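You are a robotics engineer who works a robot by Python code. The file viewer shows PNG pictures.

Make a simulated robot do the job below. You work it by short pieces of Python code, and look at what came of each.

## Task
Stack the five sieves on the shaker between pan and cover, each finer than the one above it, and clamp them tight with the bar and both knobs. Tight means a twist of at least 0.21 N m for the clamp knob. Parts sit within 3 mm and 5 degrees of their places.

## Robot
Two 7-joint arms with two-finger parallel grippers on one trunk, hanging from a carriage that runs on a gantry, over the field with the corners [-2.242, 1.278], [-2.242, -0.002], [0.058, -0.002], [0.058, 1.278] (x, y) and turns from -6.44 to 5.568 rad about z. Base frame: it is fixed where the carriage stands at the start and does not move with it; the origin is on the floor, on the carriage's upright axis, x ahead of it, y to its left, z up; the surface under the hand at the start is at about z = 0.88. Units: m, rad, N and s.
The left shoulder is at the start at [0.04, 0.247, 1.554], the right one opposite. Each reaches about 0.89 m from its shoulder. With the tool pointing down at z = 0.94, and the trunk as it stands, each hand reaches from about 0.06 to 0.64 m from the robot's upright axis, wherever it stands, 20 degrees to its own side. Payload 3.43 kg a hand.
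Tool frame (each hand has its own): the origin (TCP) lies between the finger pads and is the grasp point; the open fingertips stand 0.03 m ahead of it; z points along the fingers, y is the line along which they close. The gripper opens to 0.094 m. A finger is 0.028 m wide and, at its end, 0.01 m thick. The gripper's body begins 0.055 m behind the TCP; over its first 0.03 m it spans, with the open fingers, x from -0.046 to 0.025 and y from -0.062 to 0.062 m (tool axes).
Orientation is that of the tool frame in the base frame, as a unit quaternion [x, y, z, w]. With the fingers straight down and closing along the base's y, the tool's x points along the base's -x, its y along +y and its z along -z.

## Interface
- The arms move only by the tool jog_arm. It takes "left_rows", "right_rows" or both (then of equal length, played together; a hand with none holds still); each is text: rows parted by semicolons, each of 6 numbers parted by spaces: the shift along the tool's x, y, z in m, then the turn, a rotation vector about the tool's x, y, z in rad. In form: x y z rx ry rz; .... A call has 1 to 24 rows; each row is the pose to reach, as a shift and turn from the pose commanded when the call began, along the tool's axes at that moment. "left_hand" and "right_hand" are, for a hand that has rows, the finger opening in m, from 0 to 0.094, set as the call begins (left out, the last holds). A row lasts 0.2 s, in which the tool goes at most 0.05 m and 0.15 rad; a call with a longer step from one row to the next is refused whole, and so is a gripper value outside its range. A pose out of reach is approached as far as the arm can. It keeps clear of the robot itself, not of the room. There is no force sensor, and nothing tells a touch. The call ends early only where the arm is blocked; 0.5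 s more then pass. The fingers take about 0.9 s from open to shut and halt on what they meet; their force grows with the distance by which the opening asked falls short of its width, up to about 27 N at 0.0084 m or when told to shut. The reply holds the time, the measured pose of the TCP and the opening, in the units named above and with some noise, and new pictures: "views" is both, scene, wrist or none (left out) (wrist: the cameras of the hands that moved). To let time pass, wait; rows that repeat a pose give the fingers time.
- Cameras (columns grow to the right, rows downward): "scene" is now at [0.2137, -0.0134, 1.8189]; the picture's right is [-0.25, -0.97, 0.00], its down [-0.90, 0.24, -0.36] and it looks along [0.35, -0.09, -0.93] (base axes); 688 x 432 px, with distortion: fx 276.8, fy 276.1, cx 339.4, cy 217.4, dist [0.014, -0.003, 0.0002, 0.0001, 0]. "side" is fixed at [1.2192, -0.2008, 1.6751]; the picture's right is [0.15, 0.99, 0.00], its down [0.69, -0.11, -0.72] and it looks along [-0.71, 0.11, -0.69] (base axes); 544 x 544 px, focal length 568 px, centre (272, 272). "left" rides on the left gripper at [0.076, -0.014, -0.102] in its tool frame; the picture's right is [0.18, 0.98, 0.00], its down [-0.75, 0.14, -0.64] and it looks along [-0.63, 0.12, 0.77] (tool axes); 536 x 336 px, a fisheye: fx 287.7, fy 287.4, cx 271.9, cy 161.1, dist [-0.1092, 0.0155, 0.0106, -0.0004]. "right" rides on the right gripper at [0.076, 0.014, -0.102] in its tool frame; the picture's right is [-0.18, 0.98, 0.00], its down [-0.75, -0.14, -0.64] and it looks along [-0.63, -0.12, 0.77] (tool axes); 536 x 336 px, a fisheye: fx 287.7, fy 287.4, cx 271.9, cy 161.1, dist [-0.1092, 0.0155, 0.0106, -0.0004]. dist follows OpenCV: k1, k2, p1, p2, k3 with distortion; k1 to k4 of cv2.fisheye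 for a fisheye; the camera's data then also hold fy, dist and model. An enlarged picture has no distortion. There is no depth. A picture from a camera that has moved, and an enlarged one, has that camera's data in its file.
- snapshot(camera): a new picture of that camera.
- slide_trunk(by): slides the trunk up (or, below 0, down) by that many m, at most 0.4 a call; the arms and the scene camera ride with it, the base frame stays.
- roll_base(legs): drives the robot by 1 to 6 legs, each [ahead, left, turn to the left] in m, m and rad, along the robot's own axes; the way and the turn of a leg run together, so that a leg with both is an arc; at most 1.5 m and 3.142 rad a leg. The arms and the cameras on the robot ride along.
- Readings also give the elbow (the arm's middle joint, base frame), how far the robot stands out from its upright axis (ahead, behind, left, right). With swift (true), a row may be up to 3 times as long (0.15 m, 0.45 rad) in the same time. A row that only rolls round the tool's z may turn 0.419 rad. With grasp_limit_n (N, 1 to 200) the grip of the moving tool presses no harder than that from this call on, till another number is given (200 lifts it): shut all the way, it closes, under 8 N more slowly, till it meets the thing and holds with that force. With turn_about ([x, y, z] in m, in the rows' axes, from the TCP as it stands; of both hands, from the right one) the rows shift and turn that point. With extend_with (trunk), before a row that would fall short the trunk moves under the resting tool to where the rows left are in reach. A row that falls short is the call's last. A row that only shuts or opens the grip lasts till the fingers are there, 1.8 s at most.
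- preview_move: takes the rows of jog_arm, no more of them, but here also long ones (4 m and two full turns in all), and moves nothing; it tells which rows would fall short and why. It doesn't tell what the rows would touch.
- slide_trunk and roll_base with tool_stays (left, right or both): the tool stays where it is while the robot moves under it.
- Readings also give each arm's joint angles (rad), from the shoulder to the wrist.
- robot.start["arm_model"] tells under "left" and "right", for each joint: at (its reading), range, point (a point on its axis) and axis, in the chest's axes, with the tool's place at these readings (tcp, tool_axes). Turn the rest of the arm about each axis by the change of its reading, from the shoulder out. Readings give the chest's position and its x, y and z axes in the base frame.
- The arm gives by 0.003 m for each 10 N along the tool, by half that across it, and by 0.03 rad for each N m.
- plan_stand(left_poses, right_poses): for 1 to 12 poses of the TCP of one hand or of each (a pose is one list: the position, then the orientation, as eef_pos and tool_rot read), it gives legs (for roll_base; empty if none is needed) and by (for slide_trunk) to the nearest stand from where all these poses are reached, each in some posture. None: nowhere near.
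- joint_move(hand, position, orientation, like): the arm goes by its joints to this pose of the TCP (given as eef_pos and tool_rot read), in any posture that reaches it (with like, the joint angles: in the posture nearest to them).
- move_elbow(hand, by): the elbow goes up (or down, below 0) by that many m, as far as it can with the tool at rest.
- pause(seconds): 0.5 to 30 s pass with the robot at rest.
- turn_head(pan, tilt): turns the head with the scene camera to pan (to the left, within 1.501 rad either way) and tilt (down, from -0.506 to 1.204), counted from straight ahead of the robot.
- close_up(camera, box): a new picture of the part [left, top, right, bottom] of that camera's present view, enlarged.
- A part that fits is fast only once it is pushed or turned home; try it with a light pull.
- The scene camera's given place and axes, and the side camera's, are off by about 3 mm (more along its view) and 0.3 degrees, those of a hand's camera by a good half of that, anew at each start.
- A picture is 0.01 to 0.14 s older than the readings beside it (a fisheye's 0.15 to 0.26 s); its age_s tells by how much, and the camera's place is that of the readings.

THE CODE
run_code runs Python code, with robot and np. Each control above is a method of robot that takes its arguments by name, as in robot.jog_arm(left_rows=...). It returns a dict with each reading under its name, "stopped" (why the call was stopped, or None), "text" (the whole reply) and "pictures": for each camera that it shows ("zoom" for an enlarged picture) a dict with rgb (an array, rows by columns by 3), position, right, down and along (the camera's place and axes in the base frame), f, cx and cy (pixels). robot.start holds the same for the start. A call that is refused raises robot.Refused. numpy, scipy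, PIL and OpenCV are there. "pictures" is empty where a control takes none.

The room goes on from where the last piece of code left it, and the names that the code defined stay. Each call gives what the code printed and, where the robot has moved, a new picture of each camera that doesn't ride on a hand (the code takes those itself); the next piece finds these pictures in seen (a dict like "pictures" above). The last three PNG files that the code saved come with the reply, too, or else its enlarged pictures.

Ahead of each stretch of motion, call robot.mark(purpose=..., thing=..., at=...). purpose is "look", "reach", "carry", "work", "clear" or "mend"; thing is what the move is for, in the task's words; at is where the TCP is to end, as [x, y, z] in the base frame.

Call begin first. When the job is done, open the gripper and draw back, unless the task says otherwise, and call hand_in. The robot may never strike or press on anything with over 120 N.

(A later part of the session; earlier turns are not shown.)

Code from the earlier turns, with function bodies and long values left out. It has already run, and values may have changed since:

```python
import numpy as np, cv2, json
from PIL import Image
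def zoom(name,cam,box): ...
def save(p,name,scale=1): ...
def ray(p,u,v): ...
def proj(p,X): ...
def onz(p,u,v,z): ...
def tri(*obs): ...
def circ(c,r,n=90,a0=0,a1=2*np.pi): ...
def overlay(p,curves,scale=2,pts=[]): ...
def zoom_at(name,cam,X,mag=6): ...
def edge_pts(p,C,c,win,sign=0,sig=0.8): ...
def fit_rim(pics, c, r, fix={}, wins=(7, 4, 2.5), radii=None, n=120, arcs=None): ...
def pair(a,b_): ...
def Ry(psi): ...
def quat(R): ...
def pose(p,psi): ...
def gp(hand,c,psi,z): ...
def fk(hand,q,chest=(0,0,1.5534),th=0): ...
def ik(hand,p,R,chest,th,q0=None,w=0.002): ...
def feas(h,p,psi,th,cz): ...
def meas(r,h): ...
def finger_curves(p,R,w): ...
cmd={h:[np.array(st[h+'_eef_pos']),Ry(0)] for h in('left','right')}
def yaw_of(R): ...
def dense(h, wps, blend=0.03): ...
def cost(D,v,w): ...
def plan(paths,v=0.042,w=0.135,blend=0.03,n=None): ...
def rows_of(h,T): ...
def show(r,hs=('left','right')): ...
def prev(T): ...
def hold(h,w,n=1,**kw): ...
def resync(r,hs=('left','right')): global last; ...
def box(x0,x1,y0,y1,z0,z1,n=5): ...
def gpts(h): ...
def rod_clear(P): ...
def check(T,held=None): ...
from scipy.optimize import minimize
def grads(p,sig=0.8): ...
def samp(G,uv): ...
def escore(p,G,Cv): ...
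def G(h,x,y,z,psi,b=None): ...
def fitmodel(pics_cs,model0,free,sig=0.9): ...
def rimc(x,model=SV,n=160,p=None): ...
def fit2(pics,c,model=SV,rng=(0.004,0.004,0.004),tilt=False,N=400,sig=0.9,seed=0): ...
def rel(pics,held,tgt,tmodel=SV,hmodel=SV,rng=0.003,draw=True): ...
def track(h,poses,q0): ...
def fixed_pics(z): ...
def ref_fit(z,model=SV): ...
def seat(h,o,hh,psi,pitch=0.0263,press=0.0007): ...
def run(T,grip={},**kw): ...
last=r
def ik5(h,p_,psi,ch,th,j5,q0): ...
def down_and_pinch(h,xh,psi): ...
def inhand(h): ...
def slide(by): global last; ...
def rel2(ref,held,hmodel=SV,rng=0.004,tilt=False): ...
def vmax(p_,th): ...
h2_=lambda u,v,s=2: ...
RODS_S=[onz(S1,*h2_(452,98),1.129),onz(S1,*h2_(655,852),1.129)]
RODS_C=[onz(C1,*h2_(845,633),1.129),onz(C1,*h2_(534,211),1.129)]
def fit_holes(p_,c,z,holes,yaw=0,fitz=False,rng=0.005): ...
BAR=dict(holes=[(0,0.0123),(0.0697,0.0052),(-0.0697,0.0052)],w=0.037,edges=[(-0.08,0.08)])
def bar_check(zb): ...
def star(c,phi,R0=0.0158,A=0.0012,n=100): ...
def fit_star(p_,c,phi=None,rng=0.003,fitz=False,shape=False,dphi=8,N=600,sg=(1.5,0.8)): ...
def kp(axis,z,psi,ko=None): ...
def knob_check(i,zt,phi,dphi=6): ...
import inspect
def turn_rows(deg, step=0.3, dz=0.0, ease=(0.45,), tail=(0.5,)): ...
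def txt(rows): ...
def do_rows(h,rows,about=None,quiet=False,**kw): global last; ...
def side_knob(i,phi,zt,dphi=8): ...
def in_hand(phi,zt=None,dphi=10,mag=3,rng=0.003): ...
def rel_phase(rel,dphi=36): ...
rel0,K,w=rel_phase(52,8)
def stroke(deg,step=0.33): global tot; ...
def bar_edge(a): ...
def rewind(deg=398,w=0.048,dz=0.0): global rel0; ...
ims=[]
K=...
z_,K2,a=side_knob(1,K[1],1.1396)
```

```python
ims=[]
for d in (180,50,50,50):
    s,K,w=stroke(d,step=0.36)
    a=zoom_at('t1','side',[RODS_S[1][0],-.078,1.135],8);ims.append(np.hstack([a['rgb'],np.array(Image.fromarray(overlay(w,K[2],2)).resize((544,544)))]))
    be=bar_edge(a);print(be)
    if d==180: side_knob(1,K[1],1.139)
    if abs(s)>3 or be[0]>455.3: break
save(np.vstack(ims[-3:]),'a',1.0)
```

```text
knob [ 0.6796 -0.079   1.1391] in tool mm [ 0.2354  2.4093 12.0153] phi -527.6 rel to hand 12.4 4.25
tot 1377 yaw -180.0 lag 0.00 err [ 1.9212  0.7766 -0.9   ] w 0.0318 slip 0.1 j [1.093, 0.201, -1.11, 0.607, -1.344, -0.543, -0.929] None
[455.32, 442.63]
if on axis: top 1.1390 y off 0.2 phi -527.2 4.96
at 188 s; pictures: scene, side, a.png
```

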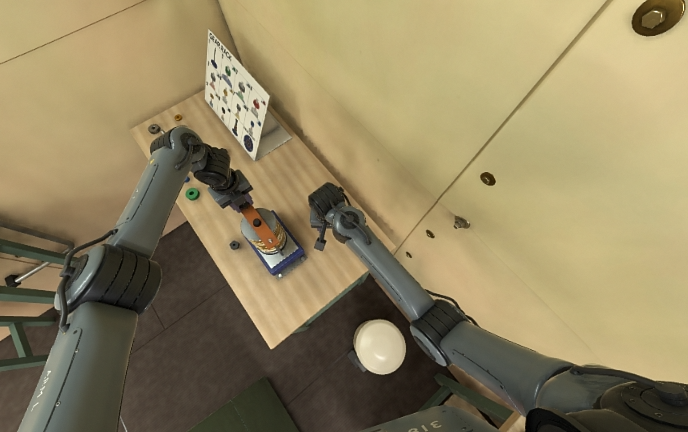

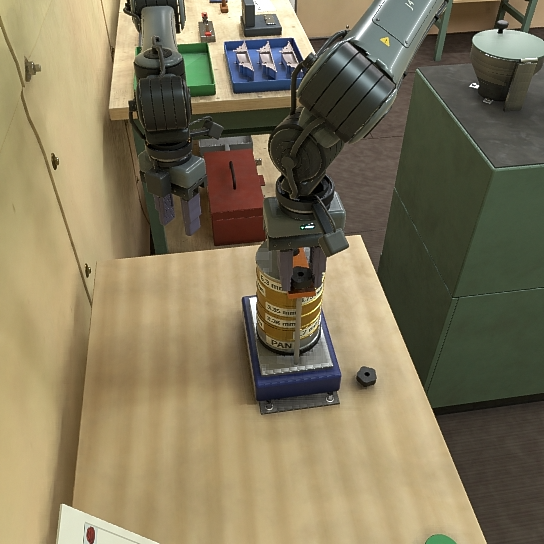

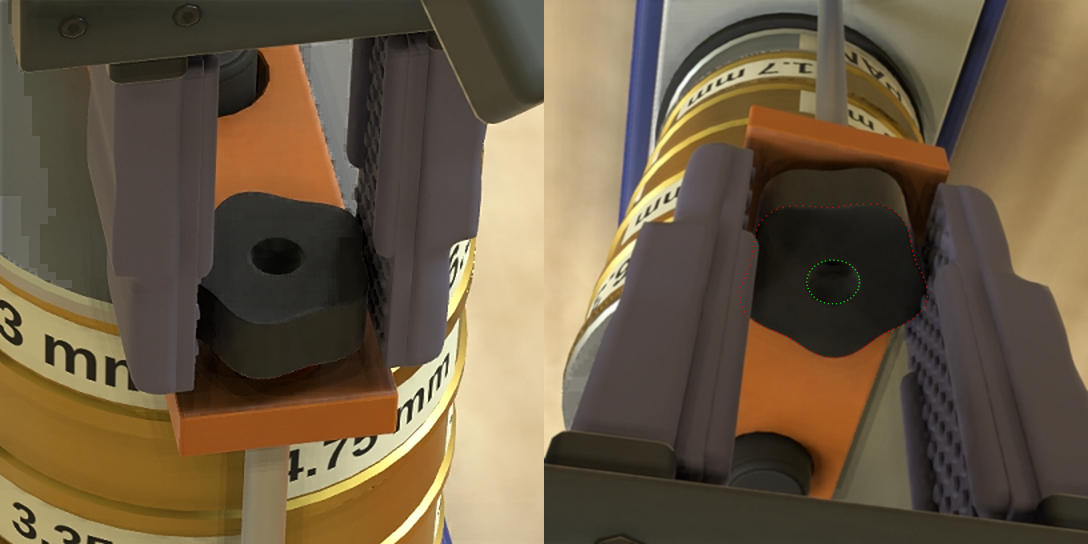

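```python
b=zoom_at('t2','scene',[.6125,-.078,1.115],6);save(b,'b',1.6)
p=b
for rods in (RODS_C,):
    m=(rods[0]+rods[1])/2
    print(rods)
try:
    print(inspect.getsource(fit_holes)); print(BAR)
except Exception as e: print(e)
c=zoom_at('t3','scene',RODS_C[0],12);save(c,'c',1.6)
rr=robot.snapshot(camera='right')['pictures']['right'];save(rr,'r',1.6)
```

```text
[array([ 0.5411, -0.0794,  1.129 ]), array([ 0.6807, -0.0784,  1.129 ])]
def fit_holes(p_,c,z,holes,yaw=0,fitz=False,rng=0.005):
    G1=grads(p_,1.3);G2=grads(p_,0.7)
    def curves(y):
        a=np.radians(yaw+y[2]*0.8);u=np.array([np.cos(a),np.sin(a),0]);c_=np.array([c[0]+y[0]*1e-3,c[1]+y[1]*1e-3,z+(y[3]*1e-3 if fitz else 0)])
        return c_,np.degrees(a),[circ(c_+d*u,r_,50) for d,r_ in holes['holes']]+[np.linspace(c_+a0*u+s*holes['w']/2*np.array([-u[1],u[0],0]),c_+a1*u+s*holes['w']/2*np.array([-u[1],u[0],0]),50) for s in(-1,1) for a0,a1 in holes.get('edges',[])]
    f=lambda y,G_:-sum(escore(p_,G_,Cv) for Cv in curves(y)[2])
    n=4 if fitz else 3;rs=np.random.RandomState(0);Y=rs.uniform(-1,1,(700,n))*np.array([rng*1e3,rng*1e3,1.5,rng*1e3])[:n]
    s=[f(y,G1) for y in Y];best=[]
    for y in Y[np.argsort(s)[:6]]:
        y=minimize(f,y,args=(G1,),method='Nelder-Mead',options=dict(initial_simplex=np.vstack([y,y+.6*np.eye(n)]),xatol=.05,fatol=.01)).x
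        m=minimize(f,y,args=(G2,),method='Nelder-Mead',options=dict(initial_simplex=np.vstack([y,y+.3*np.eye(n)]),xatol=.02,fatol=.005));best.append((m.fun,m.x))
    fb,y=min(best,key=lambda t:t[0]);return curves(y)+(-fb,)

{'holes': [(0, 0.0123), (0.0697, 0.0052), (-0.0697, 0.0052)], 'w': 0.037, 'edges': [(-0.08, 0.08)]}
at 188 s; pictures: b.png, c.png, r.png
```

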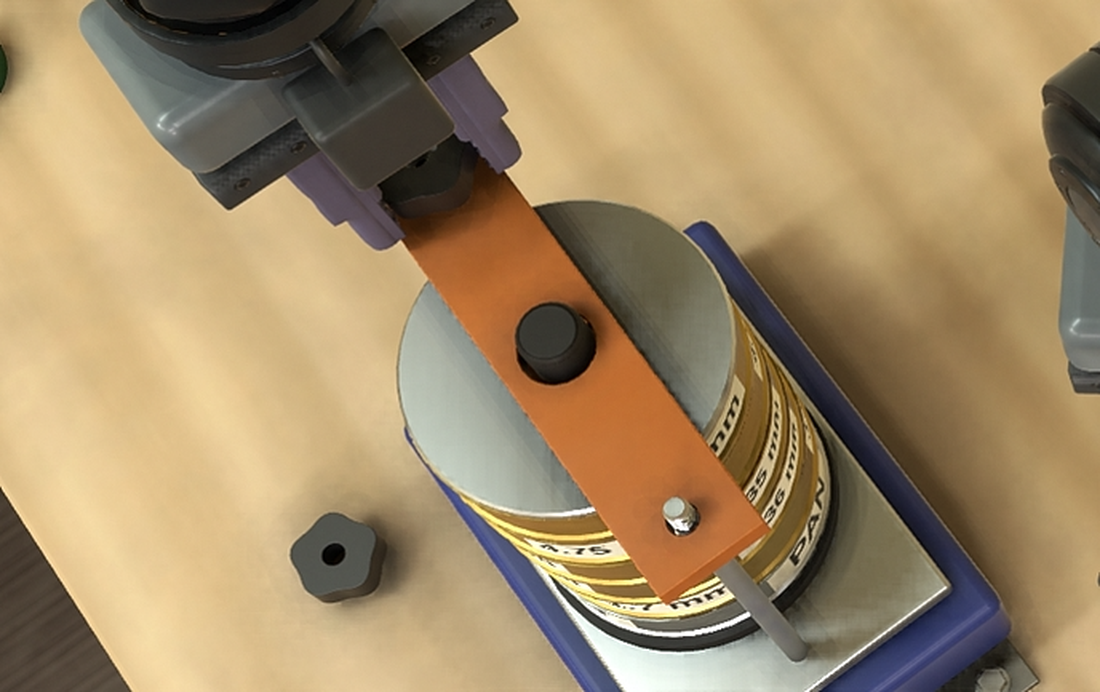

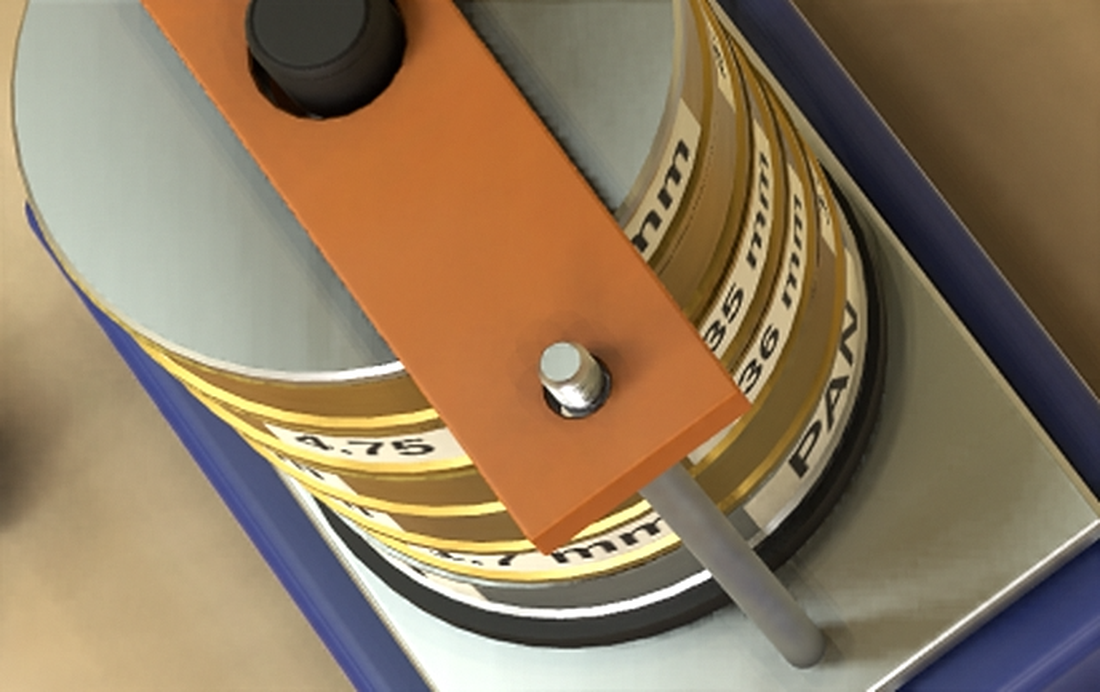

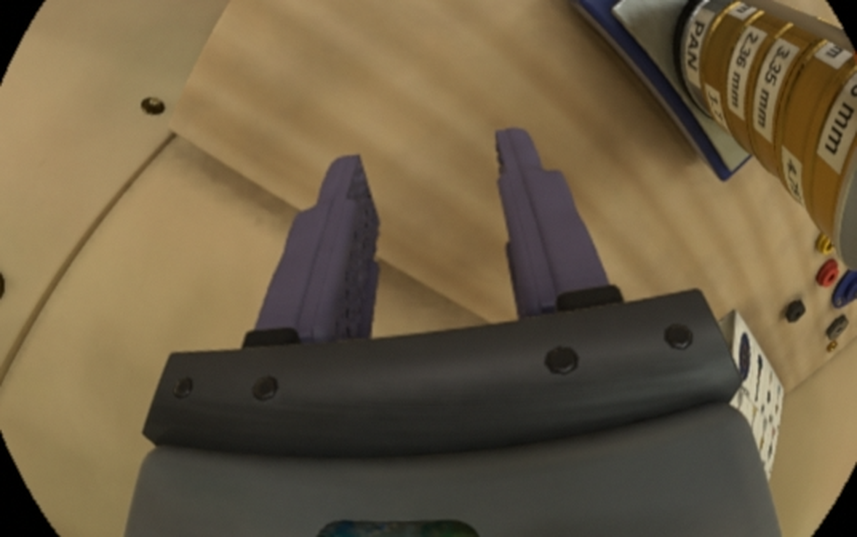

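```python
def rows_abs(h,T,psi0):
    # T rows x,y,z,psi with psi unwrapped; psi0 = present unwrapped yaw
    p0,R=cmd[h];return [[*(R.T@(np.array(t[:3])-p0)),0,0,-np.radians(t[3]-psi0)] for t in T]
seq=[(0.6774,-0.0774,1.19,-170),(0.685,0.0,1.17,-90),(0.691,0.041,1.12,-30),(0.691,0.041,1.03,5),(0.68,0.041,1.15,5),(0.5385,-0.0775,1.19,3),(0.5385,-0.0775,1.152,3)]+[(0.5385,-0.0775,1.152,3-k) for k in range(25,400,25)]
print(len(seq));print(robot.preview_move(left_rows=txt(rows_abs('left',seq,-180)))['text'])
a=zoom_at('k2','side',[0.6946,0.0384,0.9],10);K=fit_star(a,[0.6946,0.0384,0.9055],phi=46.6,sg=(2.2,1.1));print(K[0],K[1],K[4])
```

```text
22
left hand would fall short: row 22 (row 22: joint 3, 7 at its end (1 is at the shoulder); short by 0.001 m and 0.052 rad; another posture of the arm reaches the last pose; with extend_with the robot looks for a place from which the rows are in reach)
[0.6946 0.0384 0.9055] 46.670883650891206 8.94
at 188 s; pictures: scene, side, 616_zoom.png
```

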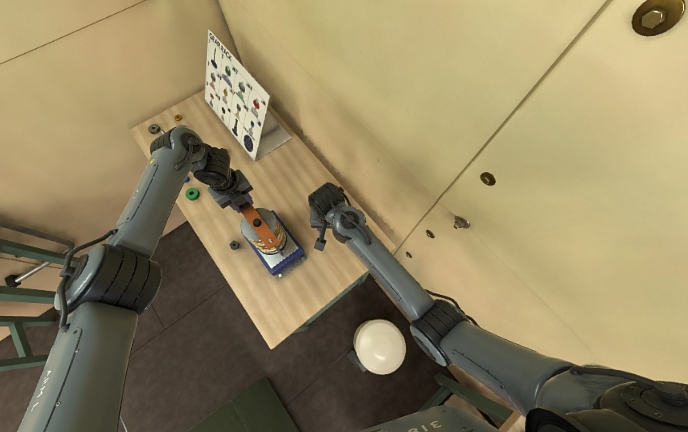

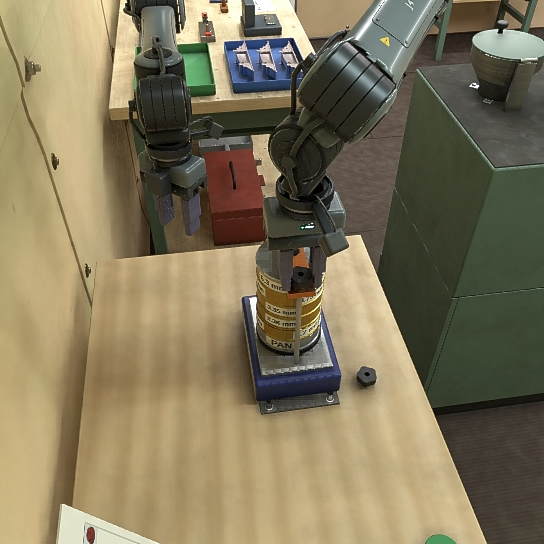

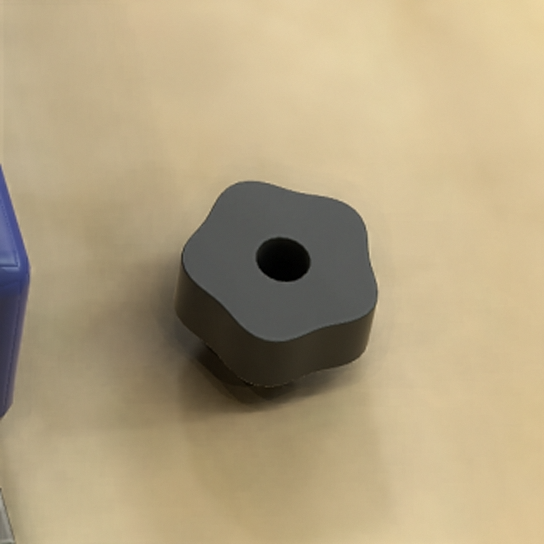

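```python
PS2=-79.4
T=plan({'left':[([0.6774,-0.0774,1.195],-165,0.02),([0.691,0.041,1.19],-115,0.05),([0.691,0.041,1.055],PS2)]})
print(len(T['left']));print(robot.preview_move(left_rows=txt(rows_abs('left',list(T['left'])+[(0.691,0.041,1.012,PS2)],T['left'][0][3]*0-180)))['text'])
print(np.round(T['left'],3))
```

```text
16
every row is in reach
[[   0.677   -0.077    1.156 -178.462]
 [   0.677   -0.077    1.17  -173.85 ]
 [   0.678   -0.074    1.188 -166.162]
 [   0.679   -0.062    1.194 -158.474]
 [   0.681   -0.044    1.194 -150.786]
 [   0.683   -0.026    1.193 -143.099]
 [   0.685   -0.007    1.192 -135.411]
 [   0.687    0.01     1.189 -127.723]
 [   0.689    0.024    1.182 -120.035]
 [   0.69     0.035    1.17  -112.348]
 [   0.691    0.04     1.15  -104.66 ]
 [   0.691    0.041    1.122  -96.972]
 [   0.691    0.041    1.092  -89.284]
 [   0.691    0.041    1.072  -83.793]
 [   0.691    0.041    1.059  -80.498]
 [   0.691    0.041    1.055  -79.4  ]]
at 188 s; pictures: scene, side
```

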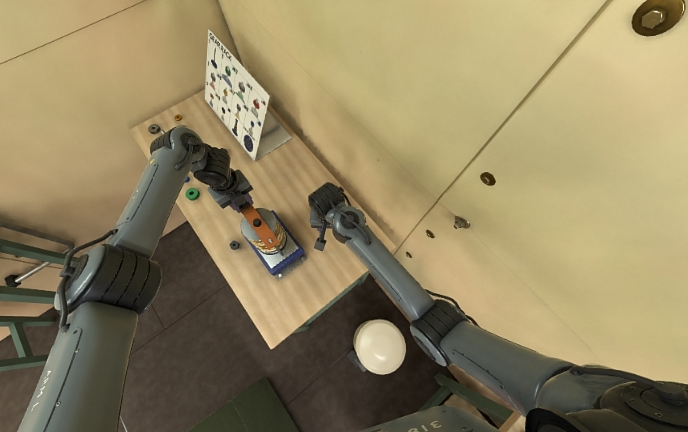

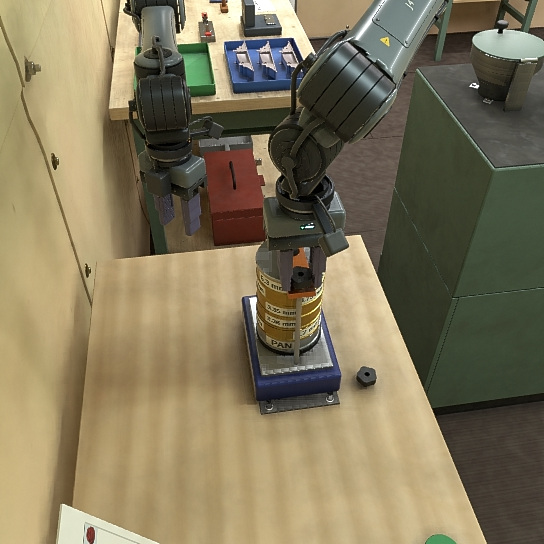

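```python
robot.mark(purpose='clear',thing='clamp knob',at=[0.6774,-0.0774,1.19])
r=do_rows('left',[[0,0,0,0,0,0]],left_hand=0.05,quiet=True)
assert r['left_gripper_width']>0.045
robot.mark(purpose='reach',thing='second clamp knob',at=[0.691,0.041,0.915])
r=run(T)
r=slide(-0.10)
p,R=meas(last,'left')
w=zoom_at('w1','left',[0.691,0.041,0.903],3)
for zt in (0.902,0.904):
    K=fit_star(w,[0.691,0.041,zt],phi=46.6,rng=0.005,sg=(2,1));print(K[0],R.T@(K[0]-p)*1000,K[1],K[4])
K=fit_star(w,[0.691,0.041,0.903],phi=46.6,rng=0.005,sg=(2,1),fitz=True);print(K[0],R.T@(K[0]-p)*1000,K[1],K[4])
save(overlay(w,K[2],2),'w',0.7)
```

```text
left [0.6898 0.0393 1.0548] yaw -79.4 z [-0.0026 -0.0031 -1.    ] err [-1.2 -1.7 -0.2] w 0.0499 elbow [0.4805, 0.1806, 1.4521] q [0.998, 0.358, -1.353, 0.571, -1.11, -0.271, 0.682]
t 192.1 chest [0.0533, -0.0005, 1.6223] [0.0529, 0.0019, -0.413] stopped None
left [0.6908 0.039  0.9555] yaw -79.5 z [-0.0013 -0.0015 -1.    ] err [-0.2 -2.  -0.5] w 0.0499 elbow [0.4792, 0.1849, 1.3506] q [0.995, 0.36, -1.344, 0.569, -1.11, -0.278, 0.674]
right [ 0.4705 -0.2388  1.0026] yaw -40.1 z [ 0.0005 -0.0044 -1.    ] err [-0.1 -0.8 -0.6] w 0.0419 elbow [0.1084, -0.2388, 1.2053] q [0.237, -0.099, -0.387, 1.372, -0.101, -1.627, 0.791]
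t 193.9 chest [0.0531, 0.0009, 1.5233] [0.0529, 0.0019, -0.413] stopped None
[0.6945 0.039  0.902 ] [-0.5493  3.6961 53.4951] 46.818117274255556 5.62
[0.694  0.0401 0.904 ] [ 0.608  3.437 51.494] 46.87222054140177 5.77
[0.694  0.0402 0.9041] [ 0.6516  3.4199 51.3985] 46.89761980560845 5.78
at 194 s; pictures: scene, side, w.png
```

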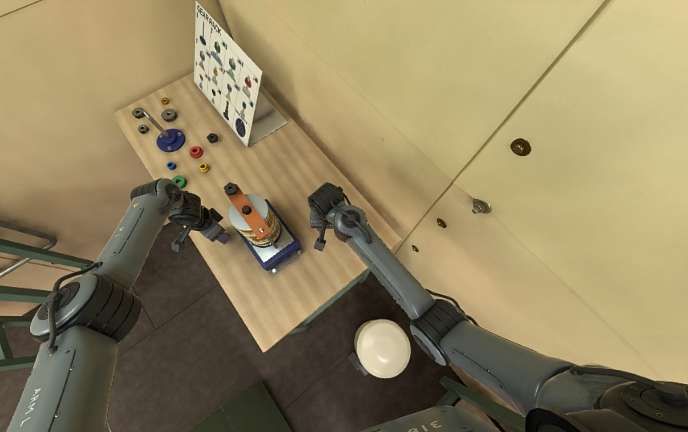

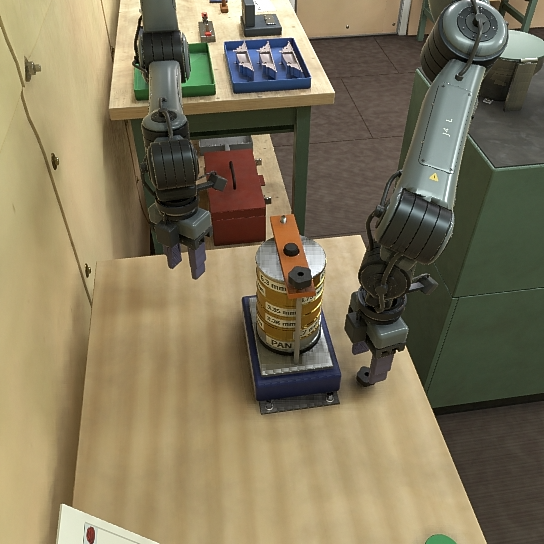

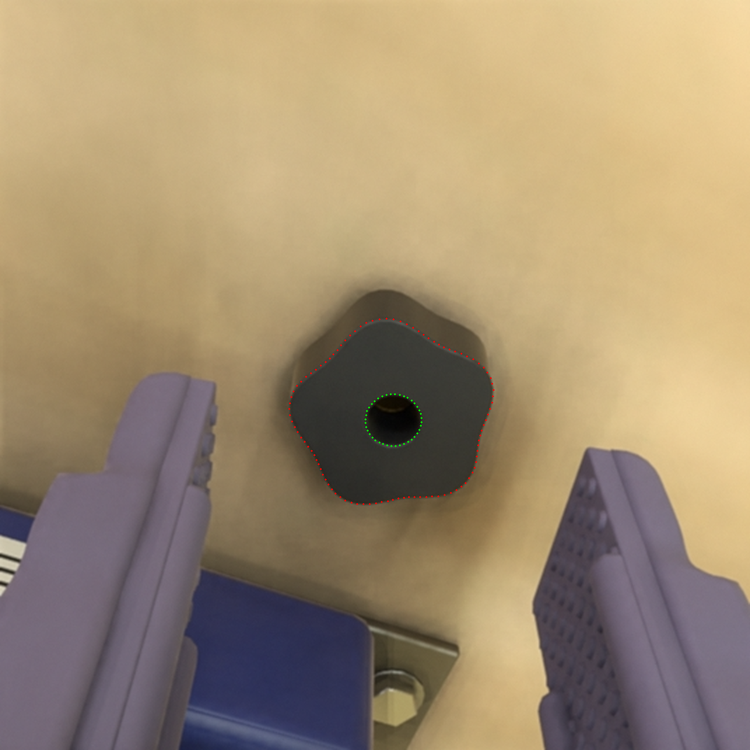

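```python
ref_near=zoom_at('t1','side',[RODS_S[0][0],-.078,1.135],8);ref_far=zoom_at('t1','side',[RODS_S[1][0],-.078,1.135],8)
print(bar_edge(ref_far));save(np.hstack([ref_near['rgb'],ref_far['rgb']]),'a',1.6)
T=plan({'left':[([0.6938,0.0415,0.935],PS2,0.01),([0.6938,0.0415,0.9165],PS2)]},v=0.025)
r=run(T)
K,w=in_hand(46.8,0.904,dphi=6)
p,R=meas(last,'left');o=R.T@(K[0]-p)
if abs(o[0])<0.003 and abs(o[1])<0.0035:
    r=hold('left',0.0)
    K,w=in_hand(46.8,0.904,dphi=12)
save(overlay(w,K[2],2),'w',0.7)
```

```text
[455.4, 442.68]
left [0.6921 0.0417 0.9161] yaw -79.5 z [ 0.0013  0.0015 -1.    ] err [-1.7  0.2 -0.4] w 0.0499 elbow [0.4618, 0.1265, 1.3415] q [0.944, 0.168, -0.929, 0.12, -0.93, -0.494, 0.169]
t 195.2 chest [0.053, 0.0005, 1.5216] [0.0529, 0.0019, -0.413] stopped None
knob [0.6942 0.041  0.9012] in tool mm [-1.0517  1.9622 14.9436] phi 46.8 rel to hand 54.4 4.75
left [0.6919 0.0417 0.9159] yaw -79.5 z [ 0.0013  0.0015 -1.    ] err [-1.9  0.2 -0.6] w 0.0319 elbow [0.4618, 0.1265, 1.3415] q [0.944, 0.169, -0.93, 0.122, -0.93, -0.492, 0.169]
t 196.2 chest [0.0529, 0.0005, 1.5216] [0.0529, 0.0019, -0.413] stopped None
knob [0.6931 0.0408 0.9015] in tool mm [-1.1157  1.0006 14.4166] phi 46.9 rel to hand 54.4 4.19
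at 196 s; pictures: scene, side, a.png, w.png
```

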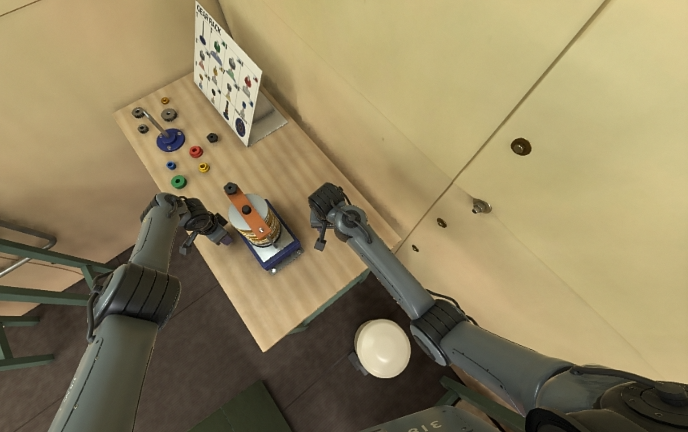

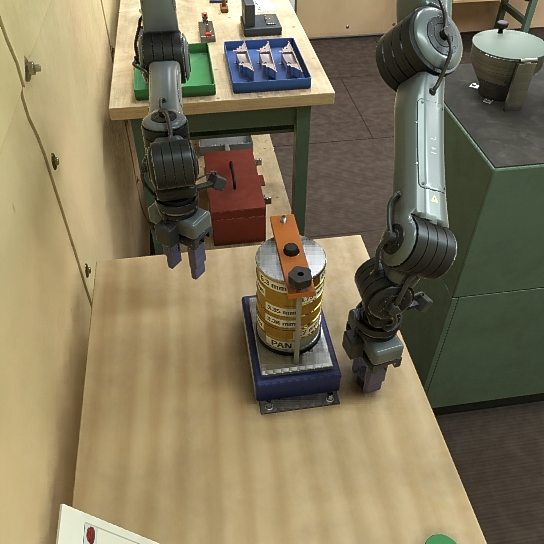

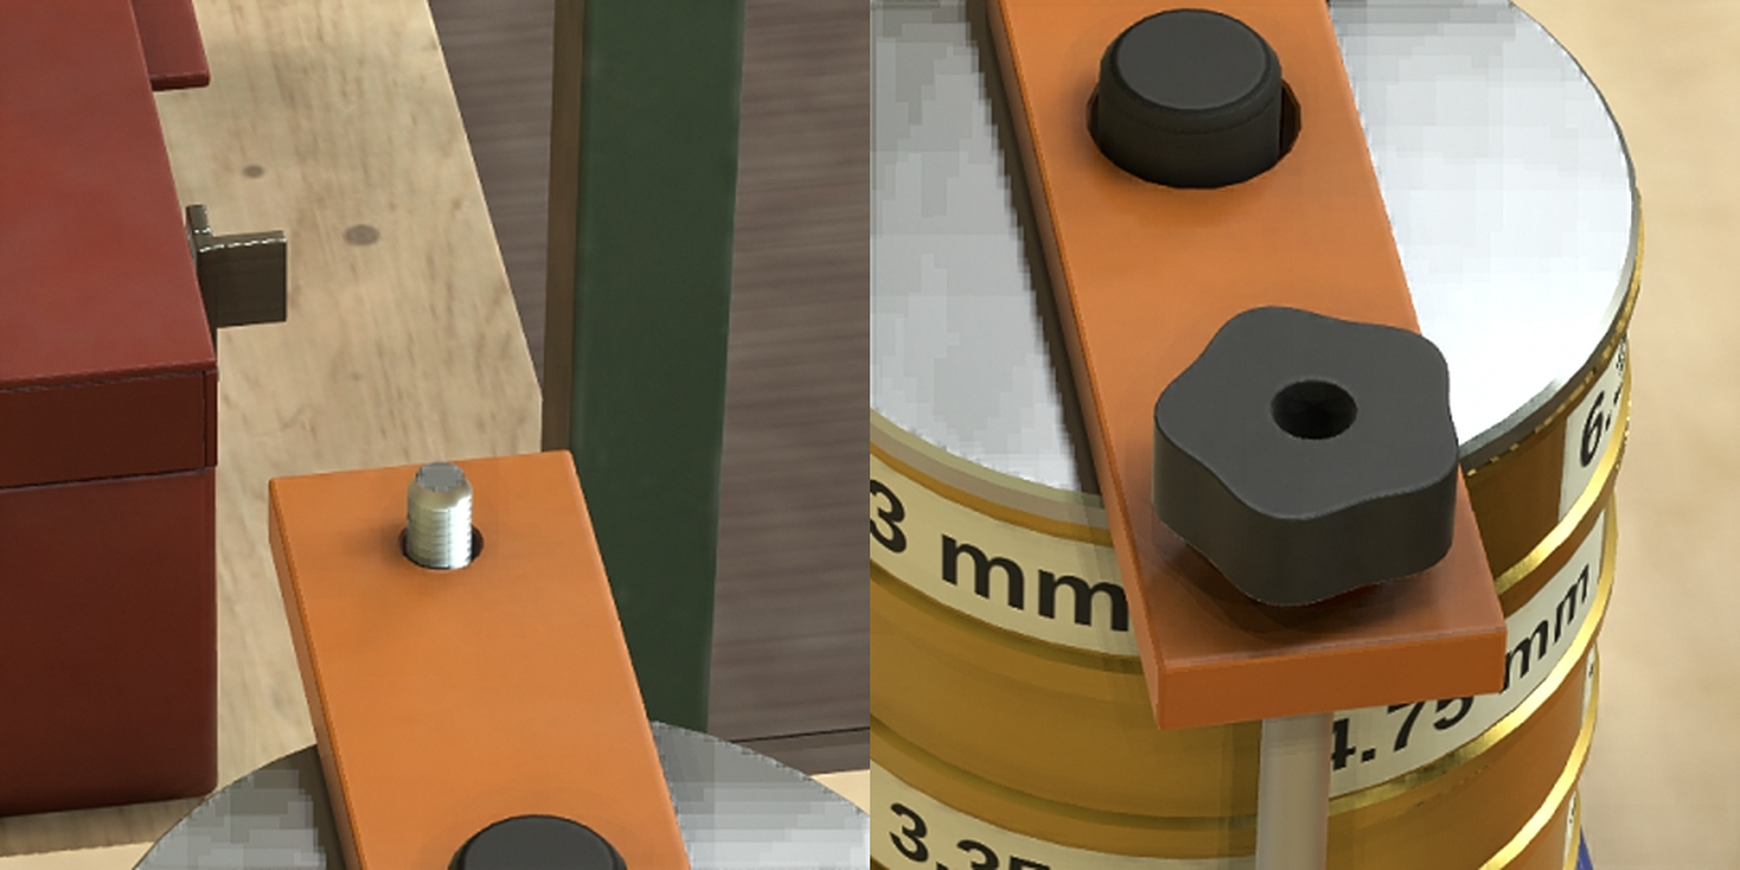

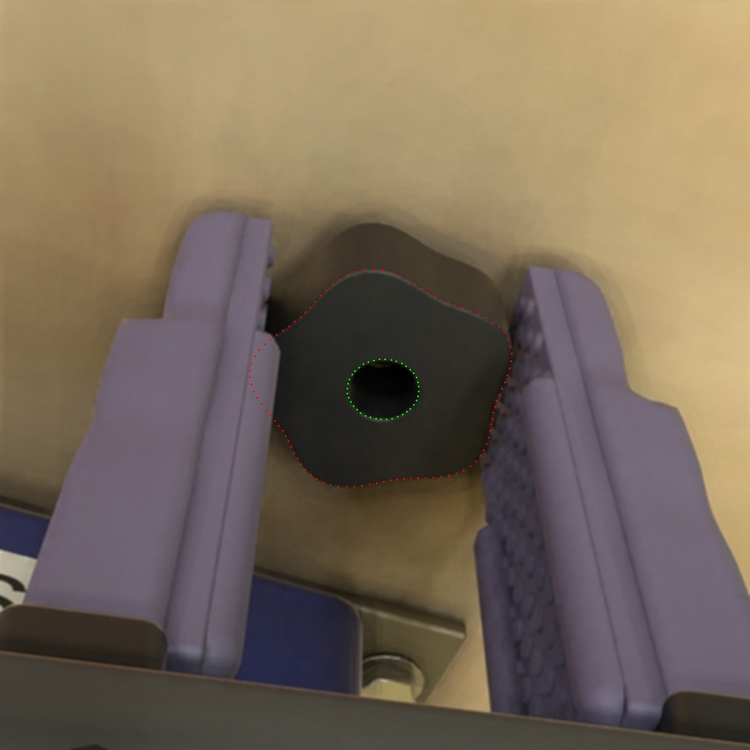

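```python
robot.mark(purpose='carry',thing='second clamp knob',at=[0.5385,-0.0775,1.153])
r=slide(0.10)
KO=np.array([-0.0012,0,0]);AXN=(0.5385,-0.0772)
G=kp(AXN,1.170,3)
T=plan({'left':[([0.675,0.04,1.17],-50,0.05),([0.55,-0.03,1.195],-10,0.05),(G+[0,0,0.018],2,0.012),(G,3)]})
print(np.round(T['left'],3))
r=run(T)
p,R=meas(last,'left')
a=zoom_at('t1','side',[RODS_S[0][0],-.078,1.135],8)
zt=p[2]-0.011
K2=fit_star(a,[RODS_S[0][0],RODS_S[0][1],zt],phi=3+54.4,rng=0.004,sg=(2.2,1.1),dphi=6);print(K2[0],(K2[0]-RODS_S[0])*1000,K2[1],K2[4])
K,w=in_hand(57.4,p[2]-0.0144,dphi=6)
b=zoom_at('t2','scene',[RODS_S[0][0],-.078,1.135],8)
save(overlay(a,K2[2],2,pts=[RODS_S[0]]),'a',0.9);save(overlay(w,K[2],2),'w',0.9);save(b,'b',1.3)
```

```text
left [0.6922 0.0398 1.0148] yaw -79.5 z [ 0.0013  0.0015 -1.    ] err [-1.6 -1.7 -2.7] w 0.0319 elbow [0.4607, 0.1258, 1.4379] q [0.941, 0.168, -0.897, 0.117, -0.918, -0.515, 0.143]
right [ 0.4708 -0.2381  1.1023] yaw -40.1 z [ 0.0005 -0.0044 -1.    ] err [ 0.2 -0.1 -1.9] w 0.0419 elbow [0.1058, -0.2434, 1.2991] q [0.234, -0.098, -0.408, 1.377, -0.002, -1.628, 0.71]
t 198.0 chest [0.054, 0.0005, 1.6226] [0.0529, 0.0019, -0.413] stopped None
[[  0.693   0.041   1.025 -77.885]
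 [  0.69    0.041   1.049 -73.341]
 [  0.685   0.041   1.088 -65.767]
 [  0.68    0.04    1.127 -58.194]
 [  0.669   0.036   1.155 -50.62 ]
 [  0.652   0.027   1.171 -43.046]
 [  0.63    0.015   1.179 -35.473]
 [  0.606   0.001   1.184 -27.899]
 [  0.582  -0.012   1.188 -20.326]
 [  0.561  -0.028   1.192 -12.752]
 [  0.545  -0.049   1.192  -5.178]
 [  0.539  -0.07    1.189   0.232]
 [  0.537  -0.077   1.176   2.674]
 [  0.537  -0.077   1.17    3.   ]]
left [ 0.5337 -0.078   1.1696] yaw 2.9 z [ 0.  0. -1.] err [-3.6016 -0.7372 -0.4   ] w 0.0319 elbow [0.5024, 0.201, 1.483] q [1.121, 0.436, -1.482, 1.457, -1.408, -0.391, 3.004]
t 201.2 chest [0.0543, 0.0001, 1.6226] [0.0529, 0.0019, -0.413] stopped None
[ 0.5401 -0.0789  1.1586] [-0.9317 -0.6226 29.6   ] 57.46740555175624 5.76
knob [ 0.5333 -0.0766  1.1546] in tool mm [ 0.3257  1.4188 15.037 ] phi 57.5 rel to hand 54.6 5.08
at 201 s; pictures: scene, side, a.png, w.png, b.png
```

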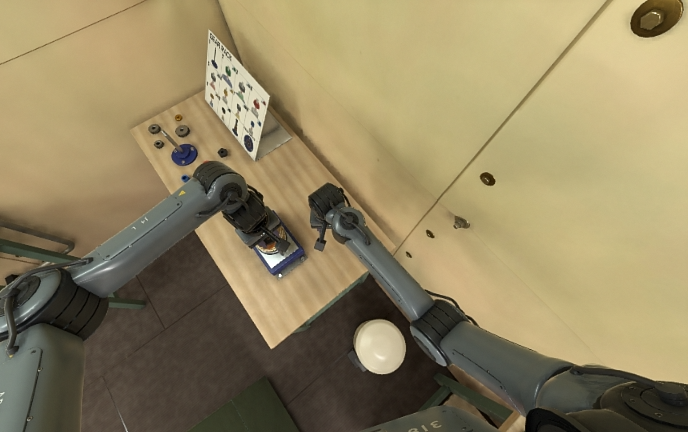

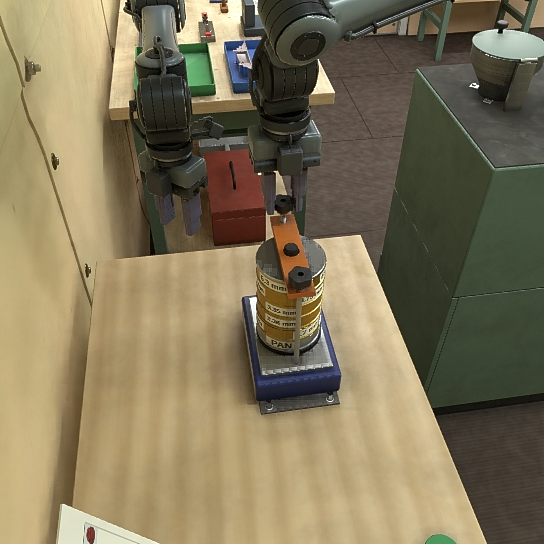

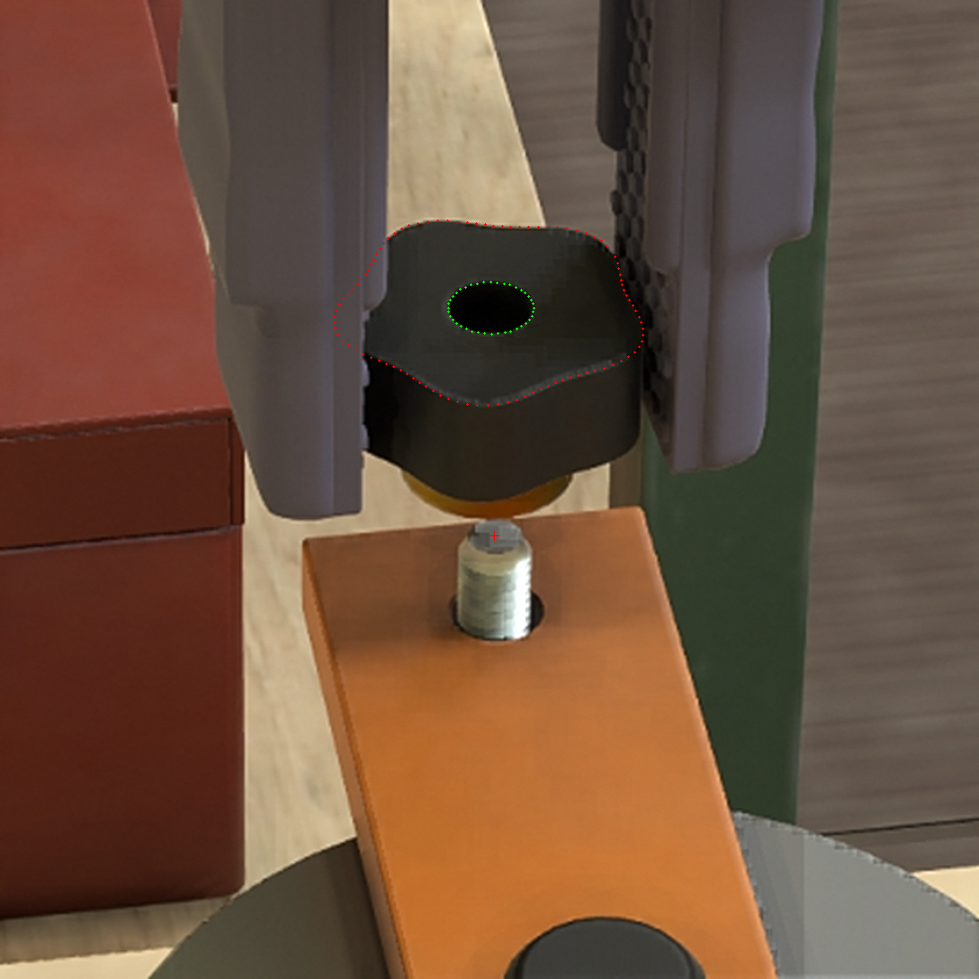

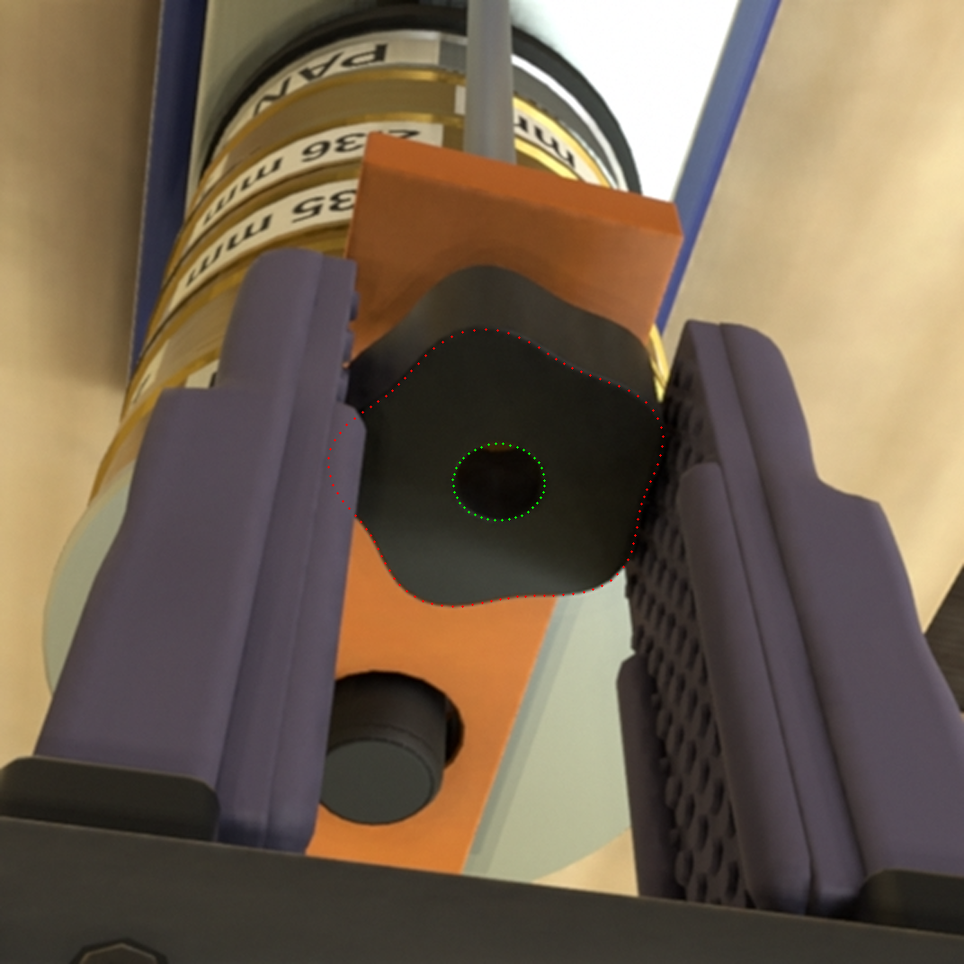

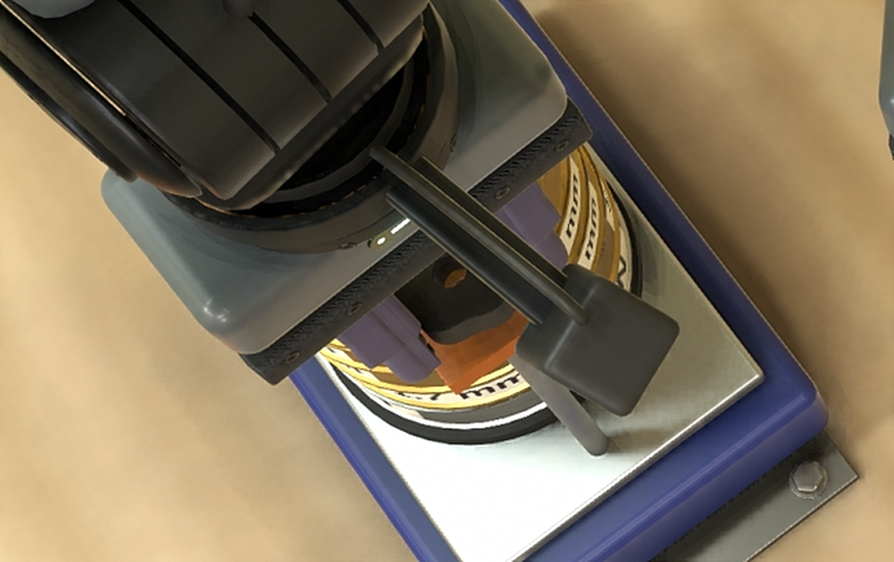

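```python
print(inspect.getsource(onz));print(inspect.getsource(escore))
# bar's near end in the side frame
def fit_end(p_,c,z,yaw=0,rng=0.005,w=0.037,L=0.03,fitz=False,sides=(-1,1),span=(-1,1)):
    G1=grads(p_,1.6);G2=grads(p_,0.8)
    def curves(y):
        a=np.radians(yaw+y[2]*0.5);u=np.array([np.cos(a),np.sin(a),0]);v=np.array([-u[1],u[0],0]);c_=np.array([c[0]+y[0]*1e-3,c[1]+y[1]*1e-3,z+(y[3]*1e-3 if fitz else 0)])
        return c_,np.degrees(a),[np.linspace(c_+span[0]*v*w/2,c_+span[1]*v*w/2,50)]+[np.linspace(c_+s*v*w/2,c_+s*v*w/2+u*L,50) for s in sides]
    f=lambda y,G_:-sum(escore(p_,G_,Cv) for Cv in curves(y)[2])
    n=4 if fitz else 3;rs=np.random.RandomState(0);Y=rs.uniform(-1,1,(500,n))*np.array([rng*1e3,rng*1e3,1.5,rng*1e3])[:n]
    s=[f(y,G1) for y in Y];best=[]
    for y in Y[np.argsort(s)[:6]]:
        y=minimize(f,y,args=(G1,),method='Nelder-Mead',options=dict(initial_simplex=np.vstack([y,y+.6*np.eye(n)]),xatol=.05,fatol=.01)).x
        m=minimize(f,y,args=(G2,),method='Nelder-Mead',options=dict(initial_simplex=np.vstack([y,y+.3*np.eye(n)]),xatol=.02,fatol=.005));best.append((m.fun,m.x))
    fb,y=min(best,key=lambda t:t[0]);return curves(y)+(-fb,)
for uv in ((270/1.6,479/1.6),(570/1.6,451/1.6),(442/1.6,543/1.6)): print('side',onz(ref_near,uv,1.119))
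for uv in ((365/1.8,166/1.8),(683/1.8,238/1.8)): print('wrist',onz(w,uv,1.1175),onz(w,uv,1.1155))
print('wrist cover knob',onz(w,(378/1.8,782/1.8),1.1275), 'side', onz(ref_far,((1191-870)/1.6,58/1.6),1.129))
b=zoom_at('t2','scene',[RODS_S[0][0],-.078,1.135],14);save(b,'b',1.6)
save(w,'w',2)
```

```text
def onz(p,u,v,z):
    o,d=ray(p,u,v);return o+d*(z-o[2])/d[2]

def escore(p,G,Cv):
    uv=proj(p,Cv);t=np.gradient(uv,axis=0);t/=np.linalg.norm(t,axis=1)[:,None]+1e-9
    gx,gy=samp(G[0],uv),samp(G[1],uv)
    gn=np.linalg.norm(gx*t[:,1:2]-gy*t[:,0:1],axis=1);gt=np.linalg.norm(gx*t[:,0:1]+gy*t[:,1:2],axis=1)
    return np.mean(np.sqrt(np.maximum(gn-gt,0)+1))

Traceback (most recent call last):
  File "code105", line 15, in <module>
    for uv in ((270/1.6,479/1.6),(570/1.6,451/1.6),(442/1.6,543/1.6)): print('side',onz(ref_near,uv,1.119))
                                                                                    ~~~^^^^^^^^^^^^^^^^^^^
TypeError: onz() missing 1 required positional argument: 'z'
at 201 s; pictures: none, as the robot has not moved
```

```python
for uv in ((270/1.6,479/1.6),(570/1.6,451/1.6),(442/1.6,543/1.6)): print('side',onz(ref_near,*uv,1.119))
for uv in ((365/1.8,166/1.8),(683/1.8,238/1.8)): print('wrist',onz(w,*uv,1.1175),onz(w,*uv,1.1155))
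print('wrist cover knob',onz(w,378/1.8,782/1.8,1.1275), 'side', onz(ref_far,(1191-870)/1.6,58/1.6,1.129))
Es=fit_end(ref_near,[0.525,-0.0783],1.119,rng=0.004);print('side end',Es[0],Es[1],Es[3])
Ew=fit_end(w,[0.522,-0.077],1.1175,rng=0.004,L=0.018,fitz=True);print('wrist end',Ew[0],Ew[1],Ew[3])
for z in (1.115,1.116,1.117,1.118):
    E=fit_end(w,[0.522,-0.077],z,rng=0.004,L=0.018);print(E[0],E[1],E[3])
b=zoom_at('t2','scene',[RODS_S[0][0],-.078,1.135],14);save(b,'b',1.6)
save(overlay(w,Ew[2],2),'w');save(overlay(ref_near,Es[2],2),'a')
```

```text
side [ 0.5261 -0.0965  1.119 ]
side [ 0.5263 -0.0593  1.119 ]
side [ 0.5415 -0.0778  1.119 ]
wrist [ 0.5203 -0.0947  1.1175] [ 0.5211 -0.0947  1.1155]
wrist [ 0.5201 -0.058   1.1175] [ 0.5209 -0.0575  1.1155]
wrist cover knob [ 0.6048 -0.0765  1.1275] side [ 0.6123 -0.0789  1.129 ]
side end [ 0.5258 -0.0778  1.119 ] -0.10758556033425122 17.91499408740498
wrist end [ 0.5164 -0.075   1.1173] -0.05952761639330316 12.816910823559573
[ 0.5209 -0.0745  1.115 ] 1.2313319543201804 9.646598938323745
[ 0.5205 -0.0747  1.116 ] 0.2105255426671328 9.961002209928425
[ 0.5201 -0.075   1.117 ] 0.39284085310664063 10.218606983470323
[ 0.5198 -0.0753  1.118 ] 1.3797861068717432 10.276746811111082
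at 201 s; pictures: b.png, w.png, a.png
```

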